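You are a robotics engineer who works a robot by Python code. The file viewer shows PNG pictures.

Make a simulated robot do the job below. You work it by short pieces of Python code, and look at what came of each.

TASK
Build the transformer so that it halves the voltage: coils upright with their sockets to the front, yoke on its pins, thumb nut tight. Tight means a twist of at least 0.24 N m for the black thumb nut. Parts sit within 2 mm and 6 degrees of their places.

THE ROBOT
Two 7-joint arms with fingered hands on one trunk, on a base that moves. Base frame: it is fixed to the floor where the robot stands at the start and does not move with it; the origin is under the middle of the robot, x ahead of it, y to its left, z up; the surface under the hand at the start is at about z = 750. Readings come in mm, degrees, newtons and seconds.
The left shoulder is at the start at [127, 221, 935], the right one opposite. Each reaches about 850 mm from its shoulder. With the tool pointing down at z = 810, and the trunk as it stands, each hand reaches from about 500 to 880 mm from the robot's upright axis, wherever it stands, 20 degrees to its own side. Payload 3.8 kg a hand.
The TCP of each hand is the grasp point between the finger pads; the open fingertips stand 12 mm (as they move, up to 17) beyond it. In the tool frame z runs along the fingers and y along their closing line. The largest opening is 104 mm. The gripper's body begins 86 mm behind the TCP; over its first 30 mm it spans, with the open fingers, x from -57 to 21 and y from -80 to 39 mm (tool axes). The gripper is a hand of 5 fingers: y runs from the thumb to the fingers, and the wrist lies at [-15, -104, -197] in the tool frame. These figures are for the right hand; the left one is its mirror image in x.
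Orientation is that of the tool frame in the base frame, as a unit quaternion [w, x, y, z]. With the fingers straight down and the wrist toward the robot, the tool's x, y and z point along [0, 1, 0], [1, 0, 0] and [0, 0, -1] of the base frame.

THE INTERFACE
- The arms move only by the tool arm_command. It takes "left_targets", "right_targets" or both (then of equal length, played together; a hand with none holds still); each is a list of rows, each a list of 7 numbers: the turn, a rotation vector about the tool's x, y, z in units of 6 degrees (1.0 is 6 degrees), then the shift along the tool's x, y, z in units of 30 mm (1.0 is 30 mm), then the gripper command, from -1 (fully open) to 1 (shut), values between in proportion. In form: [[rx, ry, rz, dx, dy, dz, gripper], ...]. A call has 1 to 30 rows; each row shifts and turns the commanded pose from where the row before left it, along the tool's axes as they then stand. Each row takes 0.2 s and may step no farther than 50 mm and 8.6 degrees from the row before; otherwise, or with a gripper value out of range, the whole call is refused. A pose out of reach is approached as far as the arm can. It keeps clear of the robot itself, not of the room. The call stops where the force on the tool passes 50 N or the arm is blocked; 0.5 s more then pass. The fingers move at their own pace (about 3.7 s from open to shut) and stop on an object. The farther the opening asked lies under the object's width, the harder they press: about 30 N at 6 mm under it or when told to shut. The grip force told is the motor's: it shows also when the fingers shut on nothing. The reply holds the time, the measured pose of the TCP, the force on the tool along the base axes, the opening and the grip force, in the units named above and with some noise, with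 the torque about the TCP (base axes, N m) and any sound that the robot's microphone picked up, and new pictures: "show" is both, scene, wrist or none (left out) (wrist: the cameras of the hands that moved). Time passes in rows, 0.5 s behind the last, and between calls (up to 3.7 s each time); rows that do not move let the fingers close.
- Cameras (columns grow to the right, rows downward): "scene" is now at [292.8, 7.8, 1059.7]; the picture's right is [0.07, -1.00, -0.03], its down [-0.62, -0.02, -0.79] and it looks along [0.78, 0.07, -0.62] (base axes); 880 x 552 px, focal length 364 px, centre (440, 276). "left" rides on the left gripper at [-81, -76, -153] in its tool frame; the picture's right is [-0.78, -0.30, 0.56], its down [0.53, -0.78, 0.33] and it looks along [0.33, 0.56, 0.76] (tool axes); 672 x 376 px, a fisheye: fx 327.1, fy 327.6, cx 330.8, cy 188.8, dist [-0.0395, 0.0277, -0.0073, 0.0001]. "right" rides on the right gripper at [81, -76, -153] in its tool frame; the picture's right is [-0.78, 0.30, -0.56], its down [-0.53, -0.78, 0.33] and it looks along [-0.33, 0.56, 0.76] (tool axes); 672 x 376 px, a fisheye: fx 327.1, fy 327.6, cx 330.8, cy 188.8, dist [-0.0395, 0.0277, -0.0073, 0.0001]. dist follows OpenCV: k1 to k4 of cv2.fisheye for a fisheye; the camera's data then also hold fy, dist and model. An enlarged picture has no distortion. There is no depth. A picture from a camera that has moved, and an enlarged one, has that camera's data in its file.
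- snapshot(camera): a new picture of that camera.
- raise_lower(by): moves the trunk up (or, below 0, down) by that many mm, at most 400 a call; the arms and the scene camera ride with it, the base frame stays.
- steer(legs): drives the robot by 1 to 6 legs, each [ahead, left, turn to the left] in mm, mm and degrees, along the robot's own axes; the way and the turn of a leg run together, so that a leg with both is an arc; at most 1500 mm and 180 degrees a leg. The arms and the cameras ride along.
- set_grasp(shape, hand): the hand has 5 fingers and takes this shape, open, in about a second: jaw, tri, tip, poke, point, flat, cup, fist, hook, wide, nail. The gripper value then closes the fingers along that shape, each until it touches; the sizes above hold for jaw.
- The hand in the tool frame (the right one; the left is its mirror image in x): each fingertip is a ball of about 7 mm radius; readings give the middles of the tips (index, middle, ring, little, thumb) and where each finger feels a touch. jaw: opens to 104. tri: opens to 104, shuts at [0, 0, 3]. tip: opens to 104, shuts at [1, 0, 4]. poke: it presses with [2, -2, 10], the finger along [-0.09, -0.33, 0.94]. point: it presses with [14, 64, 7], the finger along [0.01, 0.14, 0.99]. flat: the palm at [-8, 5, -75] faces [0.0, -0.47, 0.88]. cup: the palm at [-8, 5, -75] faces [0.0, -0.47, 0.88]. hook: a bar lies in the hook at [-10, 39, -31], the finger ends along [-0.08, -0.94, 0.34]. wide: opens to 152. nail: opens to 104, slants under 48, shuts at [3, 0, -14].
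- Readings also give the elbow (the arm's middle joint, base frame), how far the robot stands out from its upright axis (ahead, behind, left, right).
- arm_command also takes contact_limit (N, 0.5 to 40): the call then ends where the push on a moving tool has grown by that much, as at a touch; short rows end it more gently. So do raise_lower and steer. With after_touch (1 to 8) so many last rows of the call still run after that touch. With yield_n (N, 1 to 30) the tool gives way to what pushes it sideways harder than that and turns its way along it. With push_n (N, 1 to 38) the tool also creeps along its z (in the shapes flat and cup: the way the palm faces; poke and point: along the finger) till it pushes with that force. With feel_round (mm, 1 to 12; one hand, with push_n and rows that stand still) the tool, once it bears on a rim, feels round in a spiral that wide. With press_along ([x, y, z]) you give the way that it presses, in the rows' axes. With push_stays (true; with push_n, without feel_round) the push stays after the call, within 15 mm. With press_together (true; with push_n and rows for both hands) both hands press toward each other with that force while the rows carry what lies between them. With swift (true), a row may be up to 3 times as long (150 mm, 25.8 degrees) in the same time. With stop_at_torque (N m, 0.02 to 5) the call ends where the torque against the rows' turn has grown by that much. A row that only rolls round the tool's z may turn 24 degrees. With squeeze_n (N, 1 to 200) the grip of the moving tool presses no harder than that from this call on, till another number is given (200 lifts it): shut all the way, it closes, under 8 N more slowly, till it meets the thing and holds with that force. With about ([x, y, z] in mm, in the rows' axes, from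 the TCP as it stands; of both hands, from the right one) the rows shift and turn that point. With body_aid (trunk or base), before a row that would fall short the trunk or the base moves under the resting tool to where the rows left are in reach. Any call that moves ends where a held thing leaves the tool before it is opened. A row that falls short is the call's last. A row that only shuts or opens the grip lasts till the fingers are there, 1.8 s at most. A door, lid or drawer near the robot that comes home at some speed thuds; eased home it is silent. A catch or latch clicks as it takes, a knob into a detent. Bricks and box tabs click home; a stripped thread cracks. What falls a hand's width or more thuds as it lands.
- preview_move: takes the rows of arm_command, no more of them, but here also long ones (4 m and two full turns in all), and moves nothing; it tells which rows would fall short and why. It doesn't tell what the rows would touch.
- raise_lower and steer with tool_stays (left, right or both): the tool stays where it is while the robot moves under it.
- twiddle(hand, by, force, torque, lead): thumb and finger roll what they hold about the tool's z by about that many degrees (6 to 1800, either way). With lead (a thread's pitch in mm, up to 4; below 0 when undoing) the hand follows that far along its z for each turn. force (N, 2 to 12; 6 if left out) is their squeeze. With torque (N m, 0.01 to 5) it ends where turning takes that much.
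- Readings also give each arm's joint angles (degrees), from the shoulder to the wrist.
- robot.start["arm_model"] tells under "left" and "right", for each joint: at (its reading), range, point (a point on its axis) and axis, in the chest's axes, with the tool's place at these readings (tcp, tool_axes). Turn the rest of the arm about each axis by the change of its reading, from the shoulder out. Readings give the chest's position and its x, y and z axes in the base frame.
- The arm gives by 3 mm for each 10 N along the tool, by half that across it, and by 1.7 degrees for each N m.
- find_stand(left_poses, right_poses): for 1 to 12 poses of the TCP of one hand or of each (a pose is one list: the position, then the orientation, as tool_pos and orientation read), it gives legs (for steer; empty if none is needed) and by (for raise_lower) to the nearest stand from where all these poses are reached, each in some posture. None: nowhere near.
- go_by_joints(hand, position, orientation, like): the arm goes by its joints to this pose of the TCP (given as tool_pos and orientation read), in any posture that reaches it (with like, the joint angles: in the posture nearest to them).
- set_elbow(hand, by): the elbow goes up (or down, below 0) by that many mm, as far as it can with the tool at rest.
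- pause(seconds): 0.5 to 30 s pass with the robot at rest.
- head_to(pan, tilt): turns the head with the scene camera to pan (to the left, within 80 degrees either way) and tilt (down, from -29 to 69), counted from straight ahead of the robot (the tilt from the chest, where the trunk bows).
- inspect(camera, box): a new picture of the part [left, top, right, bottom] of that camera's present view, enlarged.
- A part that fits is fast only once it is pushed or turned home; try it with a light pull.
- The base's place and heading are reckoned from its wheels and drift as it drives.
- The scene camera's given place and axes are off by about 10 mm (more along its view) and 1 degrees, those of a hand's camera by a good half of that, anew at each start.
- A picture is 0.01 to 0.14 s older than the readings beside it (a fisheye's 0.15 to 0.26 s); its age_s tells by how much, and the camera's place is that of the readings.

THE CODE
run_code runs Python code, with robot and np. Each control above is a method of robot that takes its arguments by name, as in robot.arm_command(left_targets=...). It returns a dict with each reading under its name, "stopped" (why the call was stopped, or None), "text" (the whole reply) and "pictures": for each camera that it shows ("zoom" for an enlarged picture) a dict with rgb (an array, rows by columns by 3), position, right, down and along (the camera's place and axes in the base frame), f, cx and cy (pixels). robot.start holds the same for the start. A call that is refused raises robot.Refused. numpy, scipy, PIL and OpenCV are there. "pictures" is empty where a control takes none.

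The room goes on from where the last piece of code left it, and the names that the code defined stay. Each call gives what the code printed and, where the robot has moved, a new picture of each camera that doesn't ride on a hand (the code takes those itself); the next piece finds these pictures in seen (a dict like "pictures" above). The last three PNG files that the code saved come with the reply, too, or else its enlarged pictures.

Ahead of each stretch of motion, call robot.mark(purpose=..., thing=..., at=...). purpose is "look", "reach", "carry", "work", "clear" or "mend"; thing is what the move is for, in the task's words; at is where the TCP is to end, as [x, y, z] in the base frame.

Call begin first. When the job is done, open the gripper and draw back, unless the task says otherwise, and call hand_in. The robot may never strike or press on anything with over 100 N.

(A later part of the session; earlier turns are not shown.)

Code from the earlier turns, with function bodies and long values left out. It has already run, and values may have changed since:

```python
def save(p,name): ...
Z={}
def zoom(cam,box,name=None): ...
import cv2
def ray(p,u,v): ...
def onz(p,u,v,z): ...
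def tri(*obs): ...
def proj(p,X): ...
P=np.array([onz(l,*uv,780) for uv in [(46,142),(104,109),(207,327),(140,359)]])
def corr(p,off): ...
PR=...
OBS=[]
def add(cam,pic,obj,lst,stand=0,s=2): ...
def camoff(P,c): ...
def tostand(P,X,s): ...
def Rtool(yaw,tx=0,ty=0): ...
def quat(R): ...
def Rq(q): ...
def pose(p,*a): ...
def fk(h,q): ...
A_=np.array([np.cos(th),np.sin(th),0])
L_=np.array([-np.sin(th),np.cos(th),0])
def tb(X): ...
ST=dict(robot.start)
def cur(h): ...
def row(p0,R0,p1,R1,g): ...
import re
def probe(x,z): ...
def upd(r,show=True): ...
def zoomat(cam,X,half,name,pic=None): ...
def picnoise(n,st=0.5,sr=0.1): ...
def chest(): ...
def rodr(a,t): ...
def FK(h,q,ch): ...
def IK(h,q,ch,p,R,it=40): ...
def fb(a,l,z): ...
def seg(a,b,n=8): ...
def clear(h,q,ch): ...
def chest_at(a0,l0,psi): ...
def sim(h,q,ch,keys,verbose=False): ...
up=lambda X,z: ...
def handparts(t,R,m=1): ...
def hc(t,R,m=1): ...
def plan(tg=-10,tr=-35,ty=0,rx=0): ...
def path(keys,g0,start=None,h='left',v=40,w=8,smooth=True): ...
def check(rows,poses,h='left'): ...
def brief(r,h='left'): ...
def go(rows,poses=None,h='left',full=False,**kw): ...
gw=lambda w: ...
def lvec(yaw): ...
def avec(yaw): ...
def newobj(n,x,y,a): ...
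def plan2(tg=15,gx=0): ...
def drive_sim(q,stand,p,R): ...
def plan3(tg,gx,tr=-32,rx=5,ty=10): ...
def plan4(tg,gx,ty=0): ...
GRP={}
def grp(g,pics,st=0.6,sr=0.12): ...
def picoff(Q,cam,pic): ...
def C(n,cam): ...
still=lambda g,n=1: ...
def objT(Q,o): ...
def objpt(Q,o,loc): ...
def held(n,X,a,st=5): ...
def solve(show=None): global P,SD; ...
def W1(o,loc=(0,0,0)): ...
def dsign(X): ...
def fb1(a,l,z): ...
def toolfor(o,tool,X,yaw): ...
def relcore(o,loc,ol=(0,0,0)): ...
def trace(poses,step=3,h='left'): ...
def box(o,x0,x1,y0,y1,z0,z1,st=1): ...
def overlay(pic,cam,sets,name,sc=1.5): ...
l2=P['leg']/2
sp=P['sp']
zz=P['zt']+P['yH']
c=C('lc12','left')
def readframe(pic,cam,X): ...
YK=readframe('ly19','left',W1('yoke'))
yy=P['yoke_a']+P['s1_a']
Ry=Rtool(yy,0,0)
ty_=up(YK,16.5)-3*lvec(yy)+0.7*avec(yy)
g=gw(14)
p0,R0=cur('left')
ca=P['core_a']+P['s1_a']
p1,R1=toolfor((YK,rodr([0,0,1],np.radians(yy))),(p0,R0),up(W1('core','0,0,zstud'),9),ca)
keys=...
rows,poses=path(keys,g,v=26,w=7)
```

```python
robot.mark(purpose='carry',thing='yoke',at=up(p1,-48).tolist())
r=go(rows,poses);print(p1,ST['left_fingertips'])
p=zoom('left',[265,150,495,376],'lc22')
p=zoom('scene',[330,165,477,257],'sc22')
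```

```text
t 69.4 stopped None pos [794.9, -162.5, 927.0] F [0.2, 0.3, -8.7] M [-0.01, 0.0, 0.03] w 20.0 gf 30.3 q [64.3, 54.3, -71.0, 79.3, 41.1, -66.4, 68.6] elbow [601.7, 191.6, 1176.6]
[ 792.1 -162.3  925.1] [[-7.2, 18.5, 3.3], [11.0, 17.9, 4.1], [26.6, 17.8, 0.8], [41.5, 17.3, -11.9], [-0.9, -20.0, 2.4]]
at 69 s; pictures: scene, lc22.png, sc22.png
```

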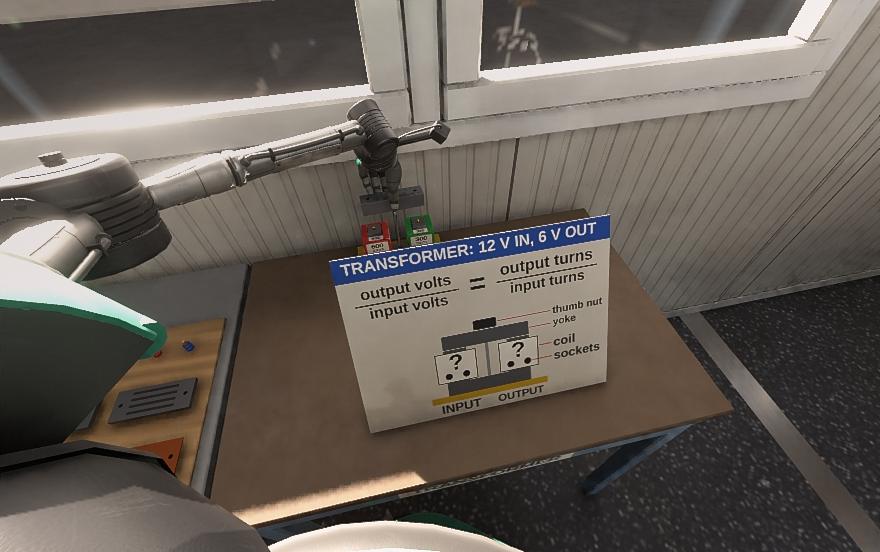

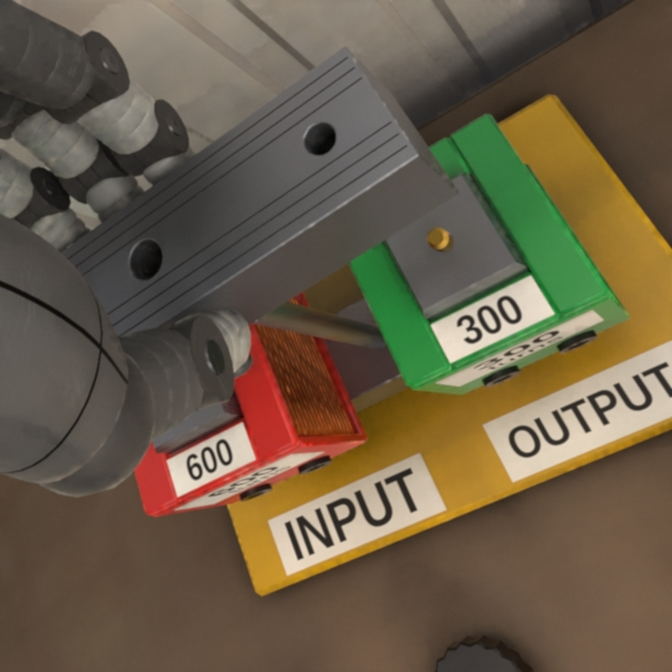

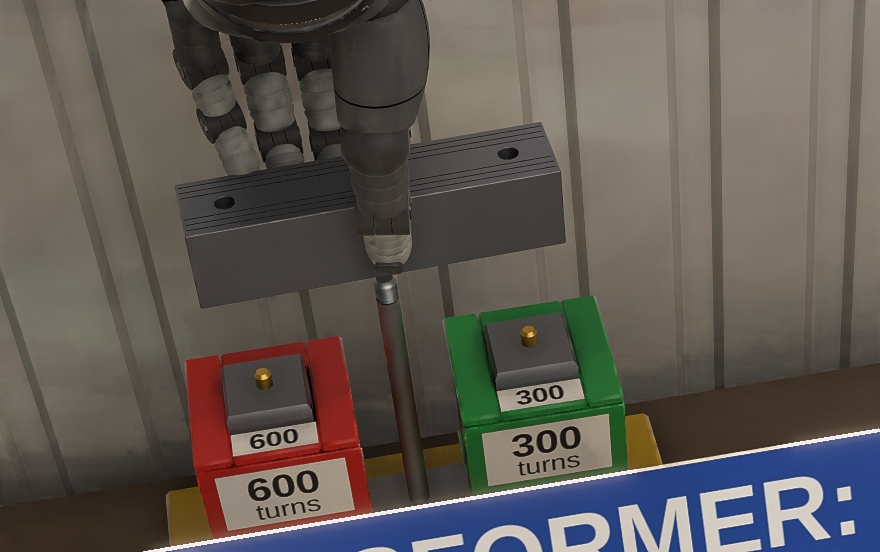

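```python
grp('L22',['lc22'],1.0);grp('S22',['sc22'])
held('h22',[792,-160,910],-18)
add('left','lc22','core',[('0,-sp,zpin',(436,235)),('-pf,pl,zp',(258,596)),('pb,-pl,zp',(553,93)),('-leg/2,-sp+leg/2,zleg',(425,313)),('-leg/2,-sp-leg/2,zleg',(523,265)),('leg/2,-sp-leg/2,zleg',(463,173))],stand=1,s=1.5)
add('left','lc22','h22',[('0,-sp,yH',(319.5,138.5)),('0,0,yH',(146,260)),('yW/2,-yL/2,yH',(345,46)),('-yW/2,-yL/2,yH',(419,154)),('-yW/2,-yL/2,0',(461,192))],s=1.5)
add('scene','sc22','h22',[('0,-sp,yH',(508,153.5)),('0,sp,yH',(224,202.5)),('yW/2,-yL/2,yH',(541,122)),('-yW/2,-yL/2,yH',(561,172)),('-yW/2,-yL/2,0',(565.5,242)),('yW/2,yL/2,yH',(175,185)),('-yW/2,yL/2,yH',(185,238)),('-yW/2,yL/2,0',(200,308))],s=1.2)
add('scene','sc22','core',[('0,sp,zpin',(263,372)),('0,-sp,zpin',(529,330)),('0,0,zstud',(385,277)),('pb,-pl,zp',(647,412)),('pb,pl,zp',(166,491))],stand=1,s=1.2)
solve('s1_|h22|y[LWH]')
print(relcore('h22','0,0,zstud'))
yw,yl=P['yW']/2,P['yL']/2
sets=[('cyan',box('core',-l2,l2,-sp-l2,-sp+l2,P['zleg']-3,P['zleg'])+[(W1('core','0,0,zsh'),W1('core','0,0,zstud'))]),('yellow',box('h22',-yw,yw,-yl,yl,0,P['yH'],0))]
overlay('lc22','left',sets,'o1.png');overlay('sc22','scene',sets,'o2.png')
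```

```text
yL=126.03(0.3), yW=29.74(0.3), yH=29.24(0.3), s1_x=-2.11(0.8), s1_y=-9.75(0.8), s1_a=-1.08(0.1), h22_x=796.57(0.8), h22_y=-160.77(0.6), h22_a=-14.48(0.4), h22_z=908.33(0.9), h22_p=0.65(0.7), h22_r=0.76(0.4)
rms 0.6557055655009142
(array([5.7, 0.6, 8.3]), np.float64(3.35), np.float64(0.65), np.float64(0.76))
at 69 s; pictures: o1.png, o2.png
```

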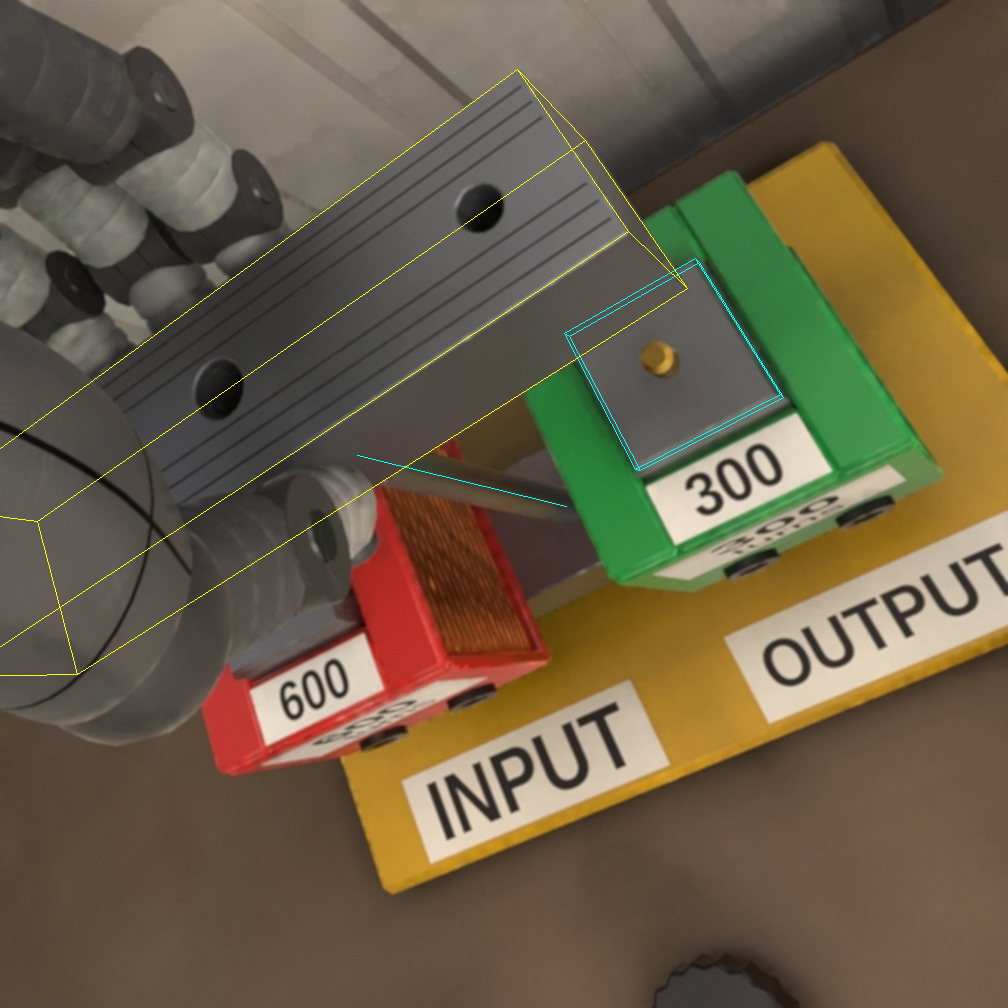

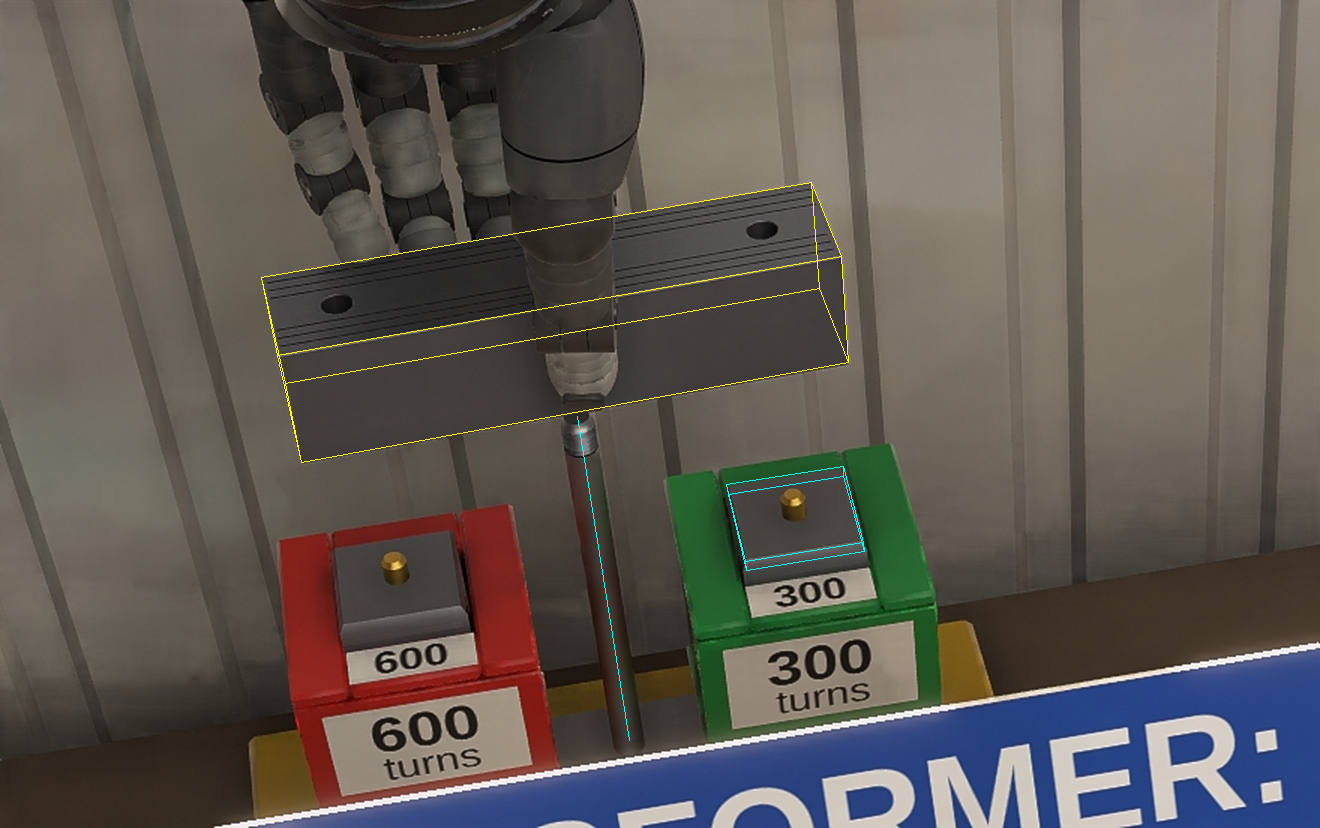

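```python
ca=P['core_a']+P['s1_a']
p1,R1=toolfor('h22',cur('left'),up(W1('core','0,0,zstud'),3),ca)
rows,poses=path([(p1,R1,g)],g,v=3,w=2)
r=go(rows,poses);print(p1)
p=zoom('left',[265,150,495,376],'lc23')
p=zoom('scene',[330,165,477,257],'sc23')
def track(a,b,uv,hs=14,sr=45):
    A=cv2.cvtColor(Z[a]['rgb'],cv2.COLOR_RGB2BGR);B=cv2.cvtColor(Z[b]['rgb'],cv2.COLOR_RGB2BGR);m=hs+sr+2
    A=cv2.copyMakeBorder(A,m,m,m,m,cv2.BORDER_REPLICATE);B=cv2.copyMakeBorder(B,m,m,m,m,cv2.BORDER_REPLICATE)
    u,v=int(round(uv[0]))+m,int(round(uv[1]))+m
    M=cv2.matchTemplate(B[v-hs-sr:v+hs+sr+1,u-hs-sr:u+hs+sr+1],A[v-hs:v+hs+1,u-hs:u+hs+1],cv2.TM_CCOEFF_NORMED)
    j,i=np.unravel_index(M[1:-1,1:-1].argmax(),M[1:-1,1:-1].shape);j+=1;i+=1
    sub=lambda a,b,c:0.5*(a-c)/(a-2*b+c)
    return (float(uv[0]+i-sr+sub(*M[j,i-1:i+2])),float(uv[1]+j-sr+sub(*M[j-1:j+2,i]))),float(M[j,i])
for a,b in [('lc22','lc23'),('sc22','sc23')]:
    for o in OBS:
        if o[1]==a: uv,s=track(a,b,o[5]);print(b,o[3],o[4],o[5],np.array(uv),round(s,2))
```

```text
t 70.6 stopped None pos [789.2, -161.9, 921.5] F [-0.8, -0.1, -8.8] M [-0.01, -0.05, -0.03] w 20.0 gf 30.2 q [62.8, 56.2, -71.1, 82.0, 40.7, -63.3, 67.9] elbow [602.0, 205.0, 1173.3]
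[ 789.  -161.   921.7]
lc23 core 0,-sp,zpin (436, 235) [405.4 273.4] 0.35
lc23 core -pf,pl,zp (258, 596) [253.6 598.6] 0.99
lc23 core pb,-pl,zp (553, 93) [526.4  77.1] 0.99
lc23 core -leg/2,-sp+leg/2,zleg (425, 313) [405.9 283.2] 0.97
lc23 core -leg/2,-sp-leg/2,zleg (523, 265) [500.2 229.2] 0.97
lc23 core leg/2,-sp-leg/2,zleg (463, 173) [437.1 143.8] 0.87
lc23 h22 0,-sp,yH (319.5, 138.5) [319.5 138.7] 0.99
lc23 h22 0,0,yH (146, 260) [145.8 260.1] 0.97
lc23 h22 yW/2,-yL/2,yH (345, 46) [345.3  46.1] 0.83
lc23 h22 -yW/2,-yL/2,yH (419, 154) [418.8 154. ] 0.9
lc23 h22 -yW/2,-yL/2,0 (461, 192) [462.1 199.9] 0.85
sc23 h22 0,-sp,yH (508, 153.5) [513.  183.8] 0.88
sc23 h22 0,sp,yH (224, 202.5) [227.1 226.5] 0.92
sc23 h22 yW/2,-yL/2,yH (541, 122) [547.8 152. ] 0.93
sc23 h22 -yW/2,-yL/2,yH (561, 172) [564.  204.1] 0.94
sc23 h22 -yW/2,-yL/2,0 (565.5, 242) [568.9 272.8] 0.91
sc23 h22 yW/2,yL/2,yH (175, 185) [177.6 207.9] 0.89
sc23 h22 -yW/2,yL/2,yH (185, 238) [186.1 262.2] 0.92
sc23 h22 -yW/2,yL/2,0 (200, 308) [201.5 330.5] 0.94
sc23 core 0,sp,zpin (263, 372) [262.6 372. ] 0.97
sc23 core 0,-sp,zpin (529, 330) [528.9 330. ] 0.99
sc23 core 0,0,zstud (385, 277) [379.1 261. ] 0.59
sc23 core pb,-pl,zp (647, 412) [646.9 412.1] 0.99
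sc23 core pb,pl,zp (166, 491) [166. 491.] 0.99
at 71 s; pictures: scene, lc23.png, sc23.png
```

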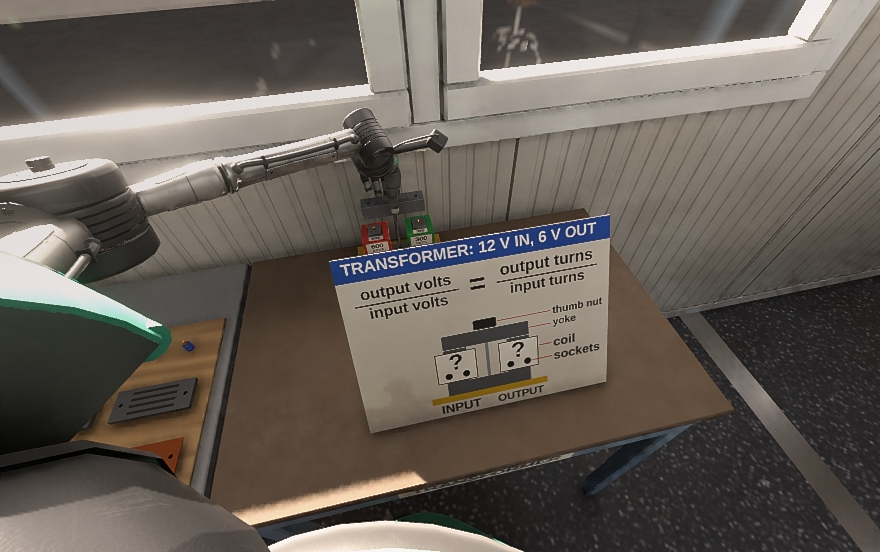

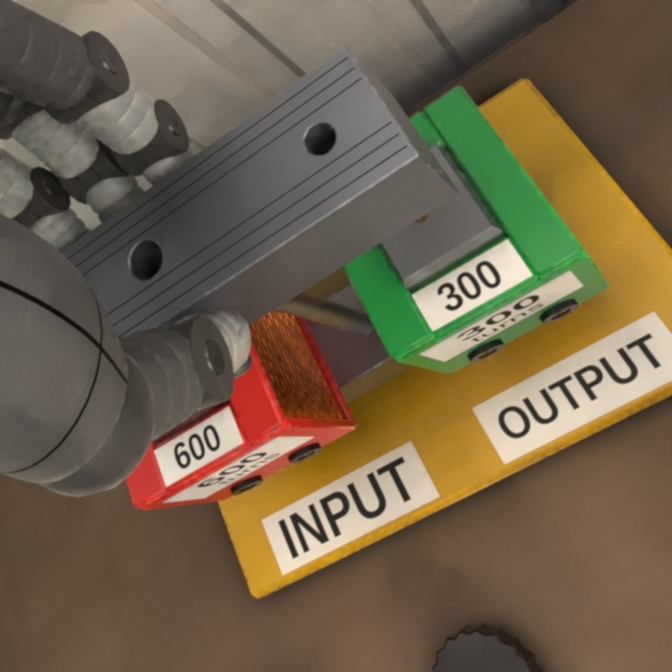

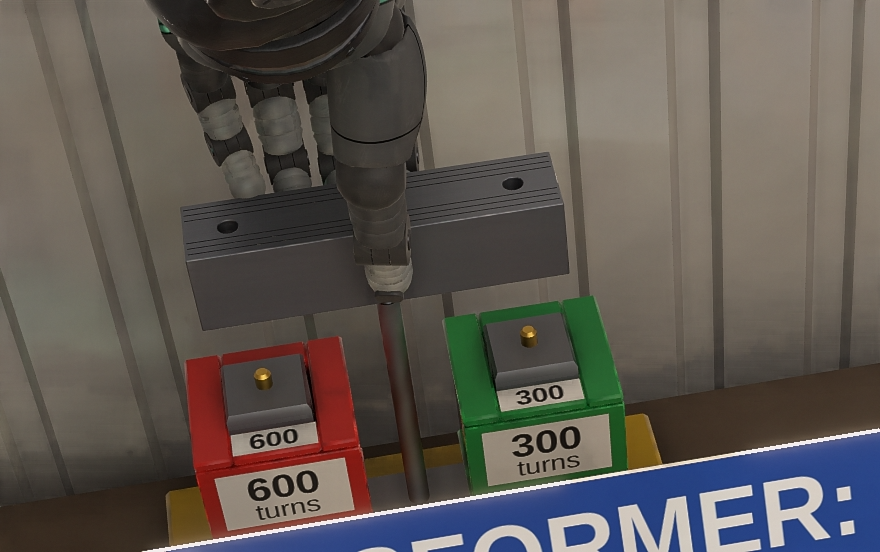

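```python
grp('L23',['lc23'],1.0);GRP['sc23']='S22';held('h23',[792,-160,903],-18)
add('left','lc23','core',[('-pf,pl,zp',(253.6,598.6)),('pb,-pl,zp',(526.4,77.1)),('-leg/2,-sp+leg/2,zleg',(405.9,283.2)),('-leg/2,-sp-leg/2,zleg',(500.2,229.2)),('leg/2,-sp-leg/2,zleg',(437.1,143.8))],stand=1,s=1.5)
add('left','lc23','h23',[(o[4],o[5]) for o in OBS if o[1]=='lc22' and o[3]=='h22'],s=1.5)
add('scene','sc23','h23',[(o[4],track('sc22','sc23',o[5])[0]) for o in OBS if o[1]=='sc22' and o[3]=='h22'],s=1.2)
solve('h23');print(relcore('h23','0,0,zstud'))
```

```text
h23_x=790.04(0.8), h23_y=-158.54(0.6), h23_a=-17.32(0.4), h23_z=902.39(0.9), h23_p=0.10(0.7), h23_r=0.31(0.4)
rms 0.6472175286054372
(array([-1.1,  0.9,  2.4]), np.float64(0.55), np.float64(0.1), np.float64(0.31))
at 71 s; pictures: none, as the robot has not moved
```

```python
ca=P['core_a']+P['s1_a']
p1,R1=toolfor('h23',cur('left'),up(W1('core','0,0,zstud'),1.5),ca)
rows0,poses0=path([(p1,R1,g),(up(p1,-5),R1,g)],g,v=1.5,smooth=False)
rows,poses=path([(up(p1,-43),R1,g)],g,start=(up(p1,-5),R1),v=3.5)
r=go(rows0+rows,poses,contact_limit=6);print(p1)
p=zoom('left',[265,150,495,376],'lc24')
p=zoom('scene',[330,165,477,257],'sc24')
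```

```text
t 73.1 stopped stopped in row 10 (left hand): the force on the tool changed by as much as was asked; the commanded pose now lies on the row's line, as far along as the tool got pos [790.4, -162.9, 908.7] F [2.3, -0.5, -6.0] M [-0.02, 0.0, 0.02] w 20.2 gf 29.8 q [61.8, 55.3, -71.0, 80.4, 40.1, -61.8, 67.6] elbow [601.5, 197.8, 1168.3]
[ 790.  -162.9  920.6]
at 73 s; pictures: scene, lc24.png, sc24.png
```

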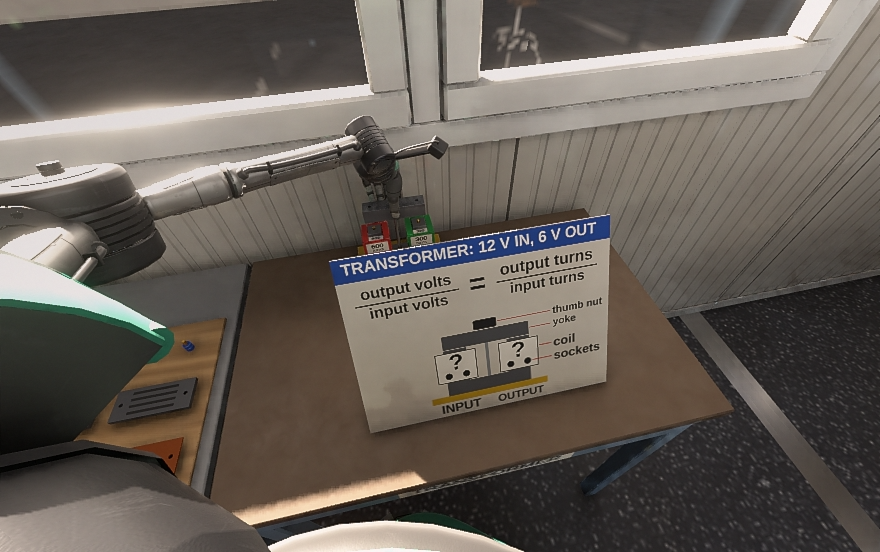

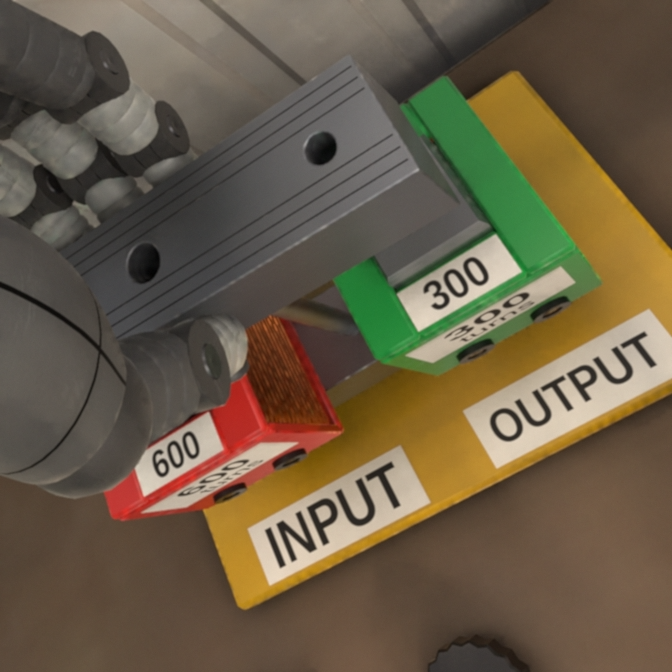

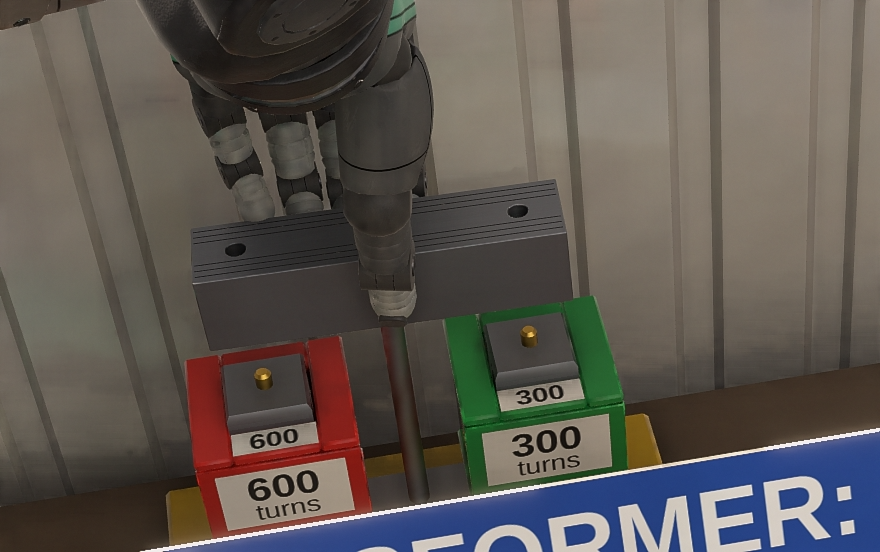

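```python
def follow(n,prev,z,minsc=0.8):
    grp(f'L{n}',[f'lc{n}'],1.0);GRP[f'sc{n}']='S22';held(f'h{n}',[792,-160,z],-18)
    for cam,a,b in [('left',f'lc{prev}',f'lc{n}'),('scene',f'sc{prev}',f'sc{n}')]:
        for o in list(OBS):
            if o[1]==a and not(cam=='scene' and o[3]=='core'):
                uv,s=track(a,b,o[5])
                if s>minsc: OBS.append((cam,b,o[2],'core' if o[3]=='core' else f'h{n}',o[4],uv,o[6]))
                else: print('lost',b,o[4],round(s,2))
    solve(f'h{n}')
follow(24,23,890);print(relcore('h24','0,0,zstud'),relcore('h24','0,sp,zpin','0,sp,0'),relcore('h24','0,-sp,zpin','0,-sp,0'))
```

```text
lost lc24 yW/2,-yL/2,yH 0.7
lost sc24 -yW/2,-yL/2,0 0.51
lost sc24 -yW/2,yL/2,yH 0.8
lost sc24 -yW/2,yL/2,0 0.74
h24_x=790.81(0.8), h24_y=-159.68(0.6), h24_a=-19.88(0.4), h24_z=891.28(0.9), h24_p=-0.46(0.7), h24_r=-0.42(0.4)
rms 0.6478896833312712
(array([-0. ,  0.1, -8.7]), np.float64(-1.99), np.float64(-0.46), np.float64(-0.42)) (array([ 1.7,  0. , 24.1]), np.float64(-1.99), np.float64(-0.46), np.float64(-0.42)) (array([-1.7,  0.1, 24.8]), np.float64(-1.99), np.float64(-0.46), np.float64(-0.42))
at 73 s; pictures: none, as the robot has not moved
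```

```python
ca=P['core_a']+P['s1_a']
p1,R1=toolfor('h24',cur('left'),up(W1('core','0,0,zstud'),-10.5)+0.3*avec(ca),ca-0.2)
rows0,poses0=path([(p1,R1,g)],g,v=1.5,w=1,smooth=False)
rows,poses=path([(up(p1,-20),R1,g)],g,start=(p1,R1),v=3.5)
r=go(rows0+rows,poses,contact_limit=8);print(p1)
p=zoom('left',[265,150,495,376],'lc25')
p=zoom('scene',[330,165,477,257],'sc25')
```

```text
t 74.6 stopped stopped in row 5 (left hand): the force on the tool changed by as much as was asked; the commanded pose now lies on the row's line, as far along as the tool got pos [789.7, -164.1, 906.9] F [0.7, -0.3, -8.6] M [-0.04, 0.0, -0.01] w 20.5 gf 30.2 q [61.7, 54.4, -70.8, 79.6, 39.5, -63.0, 68.9] elbow [597.2, 199.1, 1165.9]
[ 790.9 -163.2  906.9]
at 75 s; pictures: scene, lc25.png, sc25.png
```

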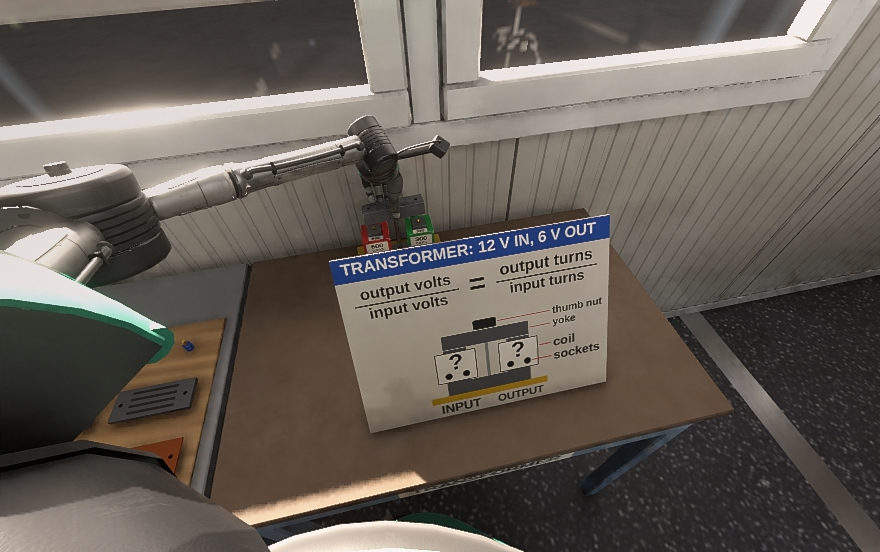

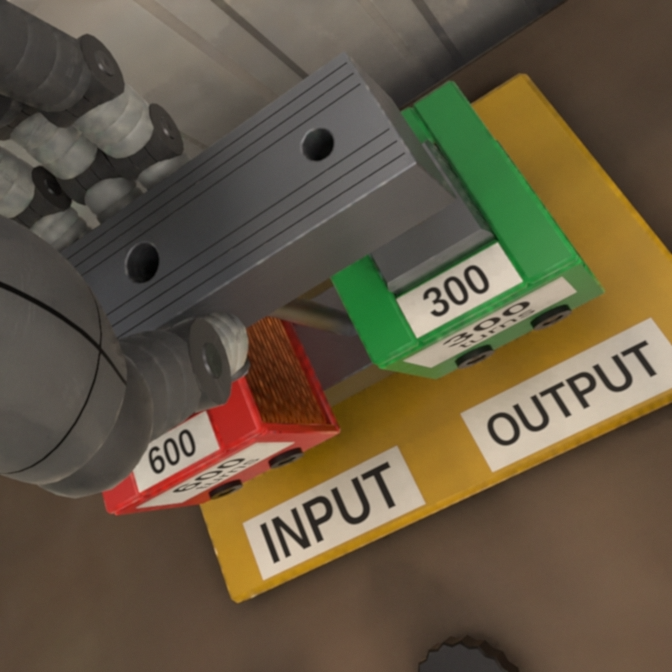

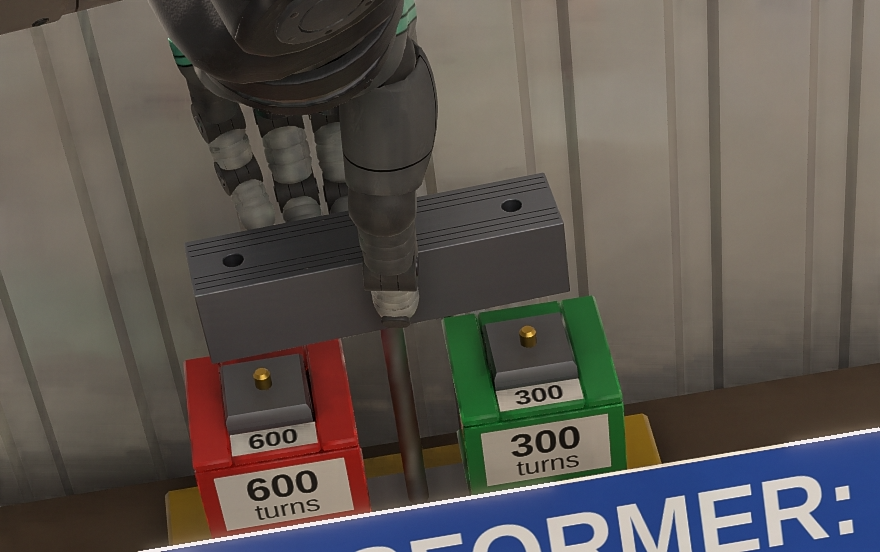

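```python
follow(25,23,890,0.75);print(relcore('h25','0,0,zstud'))
print(r['text'][:330])
```

```text
lost sc25 -yW/2,-yL/2,0 0.68
lost sc25 -yW/2,yL/2,0 0.64
h25_x=789.01(0.9), h25_y=-159.48(0.7), h25_a=-17.20(0.6), h25_z=890.18(1.0), h25_p=3.01(1.0), h25_r=-1.95(0.5)
rms 0.7566881621207683
('left', 'lc25', 0, 'h25', '0,0,yH', (142.86887200176716, 262.8313408643007), 1.5) [1.5 3.9]
('left', 'lc25', 0, 'h25', '-yW/2,-yL/2,0', (465.9992674384266, 215.97421343252063), 1.5) [ -2.1 -13.3]
('scene', 'sc25', 0, 'h25', 'yW/2,-yL/2,yH', (544.0065935254097, 172.9661881509237), 1.2) [4.  1.6]
(array([-1.7, -0.3, -9.7]), np.float64(0.69), np.float64(3.01), np.float64(-1.95))
time: 74.6
left_tool_pos: [789.7, -164.1, 906.9]
left_orientation: [0.001, 0.819, 0.574, -0.003]
left_contact_force: [0.7, -0.3, -8.6]
left_moment: [-0.04, 0.0, -0.01]
left_gripper_width: 20.5
left_finger_force: 30.2
left_shape: jaw
left_fingertips: [[-2.6, 18.7, 4.3], [10.8, 17.0, 3.6], [27.7, 17.3, 0.5], [42.0, 16.4, -12.3], [
at 75 s; pictures: none, as the robot has not moved
```

```python
OBS[:]=[o for o in OBS if o[3] not in('h25','h24')]
add('left','lc25','h25',[('0,-sp,yH',(317.5,144)),('0,0,yH',(142,262)),('yW/2,-yL/2,yH',(344,55)),('-yW/2,-yL/2,yH',(416,162)),('-yW/2,-yL/2,0',(457,200))],s=1.5)
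add('scene','sc25','h25',[('0,-sp,yH',(511,205.3)),('0,sp,yH',(233,260)),('yW/2,-yL/2,yH',(544,173)),('-yW/2,-yL/2,yH',(563,223)),('-yW/2,-yL/2,0',(569.5,291)),('yW/2,yL/2,yH',(185,243)),('-yW/2,yL/2,yH',(195,295)),('-yW/2,yL/2,0',(211,364))],s=1.2)
add('left','lc24','h24',[('0,-sp,yH',(320,147.5)),('0,0,yH',(143.5,263)),('yW/2,-yL/2,yH',(350,55)),('-yW/2,-yL/2,yH',(419,167)),('-yW/2,-yL/2,0',(461,204))],s=1.5)
add('scene','sc24','h24',[('0,-sp,yH',(518,211)),('0,sp,yH',(235,249.5)),('yW/2,-yL/2,yH',(554,179)),('-yW/2,-yL/2,yH',(568,232)),('yW/2,yL/2,yH',(190,229)),('-yW/2,yL/2,yH',(193,283)),('-yW/2,yL/2,0',(207,352))],s=1.2)
solve('h2[45]');print(relcore('h24','0,0,zstud'),relcore('h25','0,0,zstud'))
```

```text
h24_x=790.17(0.8), h24_y=-159.60(0.6), h24_a=-19.79(0.4), h24_z=891.29(0.9), h24_p=0.52(0.7), h24_r=-0.19(0.4), h25_x=790.60(0.9), h25_y=-159.44(0.6), h25_a=-16.71(0.5), h25_z=889.70(1.0), h25_p=1.42(0.7), h25_r=-1.59(0.4)
rms 0.6851392083287275
('left', 'lc25', 0, 'h25', '0,0,yH', (142, 262), 1.5) [2.9 4.3]
(array([-0.7, -0.1, -8.6]), np.float64(-1.92), np.float64(0.52), np.float64(-0.19)) (array([ -0.3,   0.2, -10.2]), np.float64(1.16), np.float64(1.42), np.float64(-1.59))
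at 75 s; pictures: none, as the robot has not moved
```

```python
ca=P['core_a']+P['s1_a']
p1,R1=toolfor('h25',cur('left'),up(W1('core','0,0,zstud'),-9.8),ca)
rows0,poses0=path([(p1,R1,g)],g,v=1.5,w=1.5,smooth=False)
r=go(rows0,poses0)
robot.mark(purpose='work',thing='yoke',at=up(p1,-29).tolist())
r=go(still(g,6),push_n=9,feel_round=2.5,full=True)
p=zoom('left',[265,150,495,376],'lc26')
p=zoom('scene',[330,165,477,257],'sc26')
```

```text
t 75.5 stopped None pos [789.8, -163.5, 908.3] F [0.0, 0.3, -9.1] M [-0.01, 0.03, 0.02] w 21.1 gf 29.8 q [61.9, 54.2, -71.4, 80.4, 37.6, -63.9, 68.8] elbow [600.7, 195.0, 1163.8]
time: 94.3
left_tool_pos: [790.3, -163.2, 880.0]
left_orientation: [0.0, 0.824, 0.566, 0.014]
left_contact_force: [-0.9, -1.6, -6.5]
left_mean force: [0.38, -0.48, -3.72]
left_moment: [0.02, 0.02, -0.09]
left_gripper_width: 21.1
left_finger_force: 29.7
left_shape: jaw
left_fingertips: [[-5.7, 19.2, 4.0], [10.3, 19.2, 4.0], [27.7, 17.9, 0.7], [43.1, 16.4, -12.8], [-0.3, -20.1, 1.9]]
left_touch: [[-6.0, 15.2, 4.2], [11.3, 13.8, 4.1], [27.1, 12.6, 1.2], [43.9, 12.0, -10.0], [-0.5, -16.5, 2.2]]
left_joint angles: [57.9, 52.0, -69.3, 77.0, 35.0, -61.2, 68.6]
left_elbow: [594.8, 191.2, 1150.3]
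right_tool_pos: [237.8, -440.7, 1379.0]
right_orientation: [0.001, 0.951, 0.309, 0.0]
right_contact_force: [0.1, 0.5, 0.2]
right_mean force: [-0.03, -0.01, 0.0]
right_moment: [0.03, -0.01, -0.02]
right_gripper_width: 103.7
right_finger_force: 0.1
right_shape: jaw
right_fingertips: [[5.3, 57.7, 2.2], [-11.3, 59.0, 4.2], [-28.0, 59.3, 0.0], [-42.4, 56.4, -19.0], [-0.4, -59.0, 2.3]]
right_joint angles: [113.6, 46.1, -62.2, 88.5, -101.9, 105.5, -141.9]
right_elbow: [-71.9, -332.8, 1347.5]
left joints allow a turn about the tool's z of: [90.0, -70.0]
the left tool went since the first touch: [0.2, 0.5, 0.2]
trunk travel left (down, up): [-330.0, 126.0]
robot x, y, heading: [127.2, 90.2, -53.8]
stands out: [643.0, 384.0, 505.0, 490.0]
chest position: [118.8, 105.6, 1259.6]
chest axes: [[0.5881, -0.8076, -0.0446], [0.8084, 0.5887, -0.0003], [0.0265, -0.0359, 0.999]]
head pan, tilt: [24.9, 45.9]
at 94 s; pictures: scene, lc26.png, sc26.png
```

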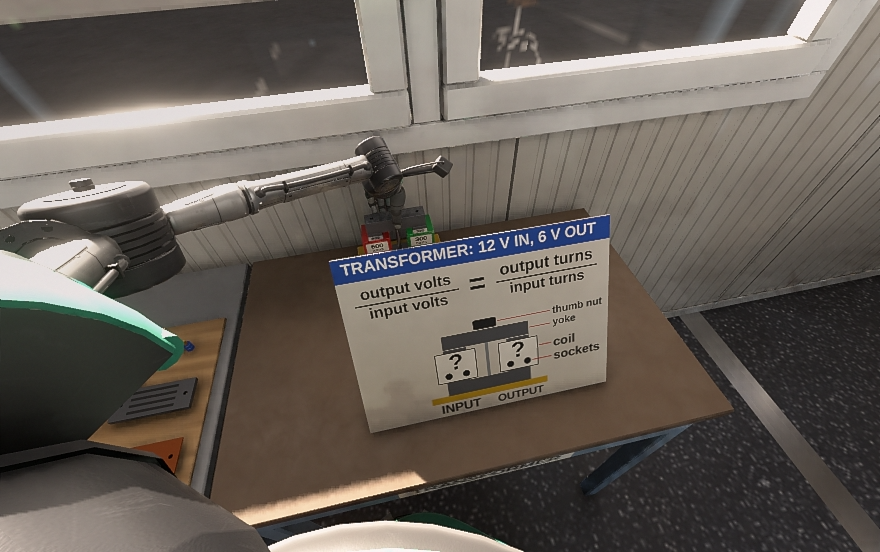

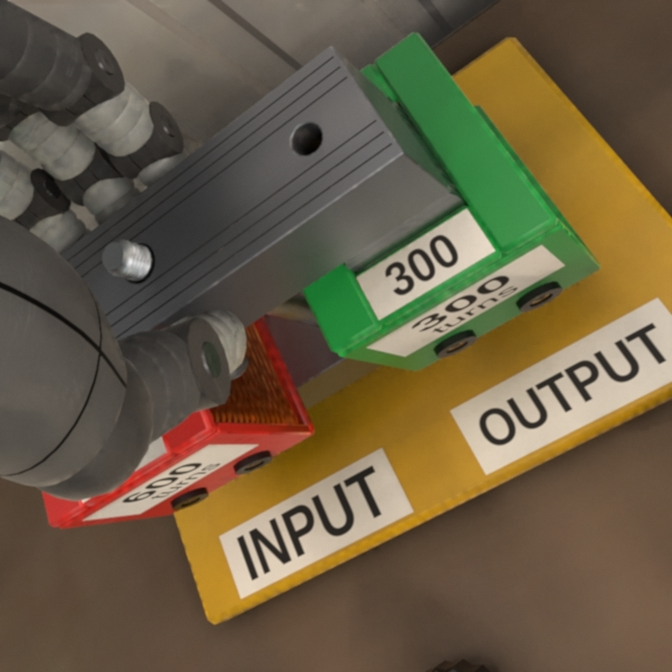

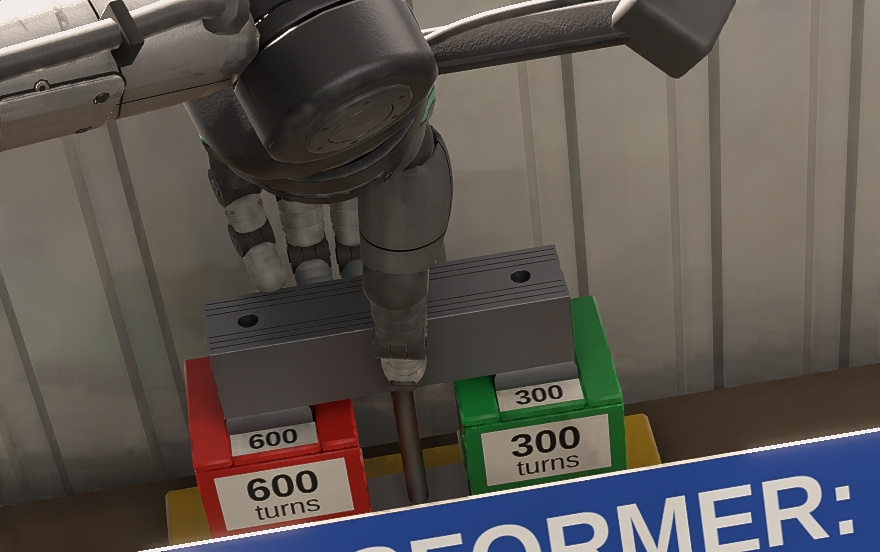

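```python
OBS[:]=[o for o in OBS if o[3] not in('h25','h24') and o[1] not in ('lc24','lc25')]
for k in [k for k in PR if re.match(r'h2[45]|@L2[45]',k)]: del PR[k]
grp('L26',['lc26'],1.0);GRP['sc26']='S22';held('h26',[791,-160,862],-18)
add('left','lc26','core',[('-pf,pl,zp',(212,625)),('pb,-pl,zp',(511,36)),('0,0,zstud',(115,256))],stand=1,s=1.5)
add('left','lc26','h26',[('0,-sp,yH',(305.5,138.5)),('yW/2,-yL/2,yH',(331,46)),('-yW/2,-yL/2,yH',(403,154)),('-yW/2,-yL/2,0',(450,194))],s=1.5)
add('scene','sc26','h26',[('0,-sp,yH',(520,276.3)),('0,sp,yH',(247.5,320.7)),('yW/2,-yL/2,yH',(553,244)),('-yW/2,-yL/2,yH',(570,295)),('-yW/2,-yL/2,0',(575,361)),('yW/2,yL/2,yH',(202,302)),('-yW/2,yL/2,yH',(209,354)),('-yW/2,yL/2,0',(224,419))],s=1.2)
solve('h26|nut|nH|z');print(relcore('h26','0,0,zleg'))
NT=W1('nut');print(NT,tb(NT))
c=C('ln5','left');zn=P['zt']+P['nH']
ctr=onz(c,319,291,zn);print([round(float(np.linalg.norm(onz(c,*uv,zn)-ctr)),1) for uv in [(277,173),(461,341),(357,424),(181,252),(402,226),(226,364)]])
print('edge height',[(z,round(float(np.linalg.norm((onz(c,322,451,z)-onz(c,357,426,zn))[:2])),1),round(float(np.linalg.norm((onz(c,143,278,z)-onz(c,175,250,zn))[:2])),1)) for z in np.arange(zn-16,zn-8,1).round(1)])
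```

```text
zt=750.86(0.9), zleg=110.18(0.6), zsh=44.43(0.7), zpin=115.87(0.6), zstud=149.03(0.7), zp=12.27(0.7), nut_x=697.33(0.9), nut_y=-87.19(0.9), nut_a=0.00(15.0), nH=14.56(1.1), h26_x=791.01(0.9), h26_y=-159.02(0.6), h26_a=-17.17(0.6), h26_z=861.19(1.1), h26_p=1.30(0.7), h26_r=0.11(0.5)
rms 0.6432804500265306
(array([-0.1,  0.7,  0.1]), np.float64(0.68), np.float64(1.3), np.float64(0.11))
[693.5 -97.  750.9] [691.9 107.6 750.9]
[17.2, 17.4, 18.2, 17.3, 17.2, 18.5]
edge height [(np.float64(749.4), 5.0, 4.7), (np.float64(750.4), 4.3, 4.0), (np.float64(751.4), 3.6, 3.2), (np.float64(752.4), 2.8, 2.5), (np.float64(753.4), 2.1, 1.8), (np.float64(754.4), 1.4, 1.1), (np.float64(755.4), 0.7, 0.4), (np.float64(756.4), 0.0, 0.4)]
at 94 s; pictures: none, as the robot has not moved
```

```python
p0,R0=cur('left')
robot.mark(purpose='clear',thing='yoke',at=up(p0,45).tolist())
r=go(still(gw(50)))
p0,R0=cur('left');ny=-110;Rn=Rtool(ny);tn=up(NT,13.7)
keys=[(up(p0,45),R0,gw(50)),(fb1(735,120,925),Rtool(-75),gw(55)),(up(tn,135)+4*A_,Rn,gw(55)),(up(tn,55),Rn,gw(55))]
rows,poses=path(keys,gw(50),v=28,w=8.3);trace(poses+[(up(tn,25),Rn),(tn,Rn)],1);check(rows,poses)
```

```text
t 96.4 stopped None pos [791.3, -163.7, 879.8] F [-0.7, 0.0, 0.0] M [-0.01, 0.01, -0.01] w 48.6 gf 0.1 q [57.9, 51.8, -69.2, 76.6, 34.8, -61.1, 68.7] elbow [592.4, 186.8, 1150.6]
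0 [805.  72. 893.] [ 59.  53. -69.  78.  36. -63.  68.] 0 fore 79 wall 15
1 [805.  72. 920.] [ 61.  54. -68.  81.  37. -66.  67.] 0 wrist 96 wall 15
2 [797.  76. 925.] [ 60.  58. -68.  85.  40. -62.  61.] 0 wrist 96 wall 19
3 [786.  82. 925.] [ 59.  62. -68.  88.  44. -57.  54.] 0 wrist 93 wall 26
4 [776.  87. 925.] [ 58.  65. -68.  90.  49. -52.  45.] 0 wrist 92 wall 33
5 [766.  92. 925.] [ 58.  68. -68.  92.  55. -47.  35.] 0 cam 82 wall 42
6 [755.  98. 925.] [ 57.  71. -69.  93.  63. -43.  24.] 0 cam 74 wall 52
7 [745. 103. 925.] [ 57.  73. -69.  93.  72. -41.  11.] 0 cam 68 wall 64
8 [735. 108. 925.] [ 57.  74. -69.  93.  82. -40.  -4.] 0 cam 64 wall 77
9 [726. 109. 920.] [ 56.  74. -69.  91.  91. -40. -18.] 0 cam 57 wall 90
10 [717. 108. 914.] [ 55.  73. -68.  89.  98. -42. -31.] 0 cam 51 wall 105
11 [709. 108. 908.] [ 54.  72. -67.  87. 104. -45. -43.] 0 cam 46 wall 119
12 [700. 108. 902.] [ 53.  70. -66.  85. 109. -49. -53.] 0 cam 43 wall 126
13 [695. 108. 886.] [ 52.  69. -66.  83. 110. -50. -59.] 0 cam 33 wall 124
14 [694. 108. 859.] [ 50.  67. -67.  80. 111. -48. -62.] 0 cam 21 wall 125
15 [693. 108. 833.] [ 48.  64. -68.  77. 112. -46. -65.] 0 cam 23 wall 127
16 [692. 108. 820.] [ 47.  63. -68.  75. 112. -45. -67.] 0 cam 29 wall 127
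17 [692. 108. 790.] [ 45.  59. -68.  70. 114. -44. -71.] 0 cam 43 wall 127
18 [692. 108. 765.] [ 44.  56. -67.  65. 115. -43. -75.] 0 cam 55 wall 127
17 rows; sign clearance (21, 'cam') q [ 47.  63. -68.  75. 112. -45. -67.] | every row is in reach
left fingertips at the last pose, as now bent (base frame): [[677.0, -125.0, 815.0], [694.0, -131.0, 815.0], [709.0, -136.0, 819.0], [722.0, -143.0, 831.0], [705.0, -66.0, 816.0]]
at 96 s; pictures: scene
```

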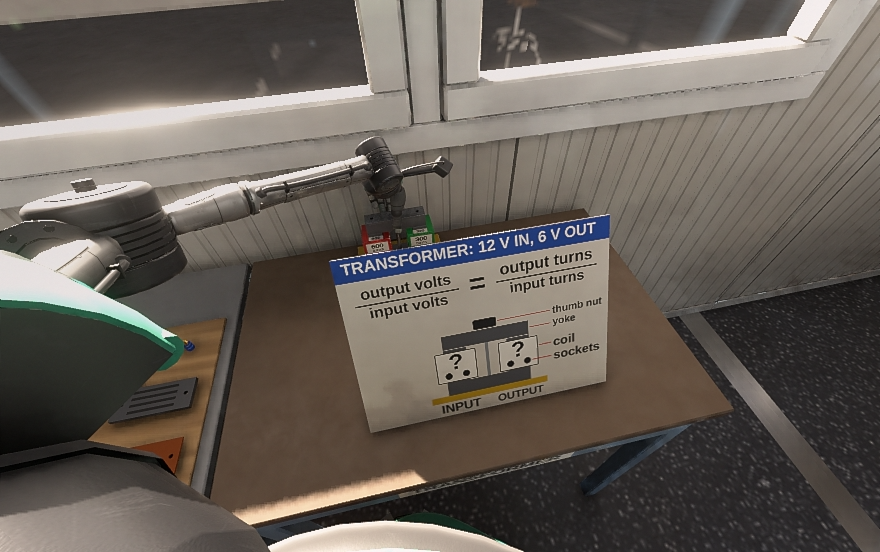

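```python
Rc1=rodr([0,0,1],np.radians(P['core_a']+P['s1_a']));C1=W1('core');OR=tostand(P,fb(677,-13,751),1)
def dbox(X,lo,hi): return np.linalg.norm(np.maximum(np.maximum(lo-X,X-np.array(hi)),0),axis=1)
def dcore(X):
    Y=(X-C1)@Rc1
    return np.minimum.reduce([dbox(Y,np.array([-32,-78,0]),[30,78,105]),dbox(Y,np.array([-15,-64,0]),[15,64,140]),dbox(Y,np.array([-60,-100,0]),[60,100,13]),dbox(X-OR,np.array([-36,-36,0]),[36,36,60])])
def hc2(t,R):
    c={k:float(dcore(X).min()-r) for k,(X,r) in handparts(t,R).items()};k=min(c,key=c.get);return f'{c[k]:4.0f}{k[:2]}'
for ny in [-110,-116,-122,-128]:
    for dl in [0,25]:
        print(ny,dl,[hc(up(tn,z)+L_*dl*min(z/70,1),Rtool(ny))+'/'+hc2(up(tn,z)+L_*dl*min(z/70,1),Rtool(ny)) for z in (0,30,60,85,110,140)])
```

```text
-110 0 ['  55ca/  10fi', '  41ca/  17fi', '  26ca/  18fi', '  18ca/  28fi', '  24ca/  41fi', '  44ca/  52fi']
-110 25 ['  55ca/  10fi', '  44ca/  19pa', '  35ca/  26fi', '  31ca/  29fi', '  36ca/  42fi', '  53ca/  52fi']
-116 0 ['  65ca/  14fi', '  51ca/  20fi', '  37ca/  21fi', '  30ca/  35fi', '  34ca/  46fi', '  52ca/  58fi']
-116 25 ['  65ca/  14fi', '  54ca/  23pa', '  47ca/  32fi', '  43ca/  35fi', '  47ca/  47fi', '  62ca/  58fi']
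-122 0 ['  76ca/  13fi', '  61ca/  13fi', '  48ca/  25fi', '  42ca/  38fi', '  46ca/  52fi', '  61ca/  64fi']
-122 25 ['  76ca/  13fi', '  65ca/  21fi', '  58ca/  39fi', '  56ca/  42fi', '  59ca/  52fi', '  72ca/  65fi']
-128 0 ['  86ca/   6fi', '  72ca/   6fi', '  59ca/  25fi', '  54ca/  41fi', '  58ca/  48th', '  71ca/  63th']
-128 25 ['  86ca/   6fi', '  76ca/  15fi', '  70ca/  37fi', '  68ca/  49fi', '  71ca/  56th', '  82ca/  69th']
at 96 s; pictures: none, as the robot has not moved
```

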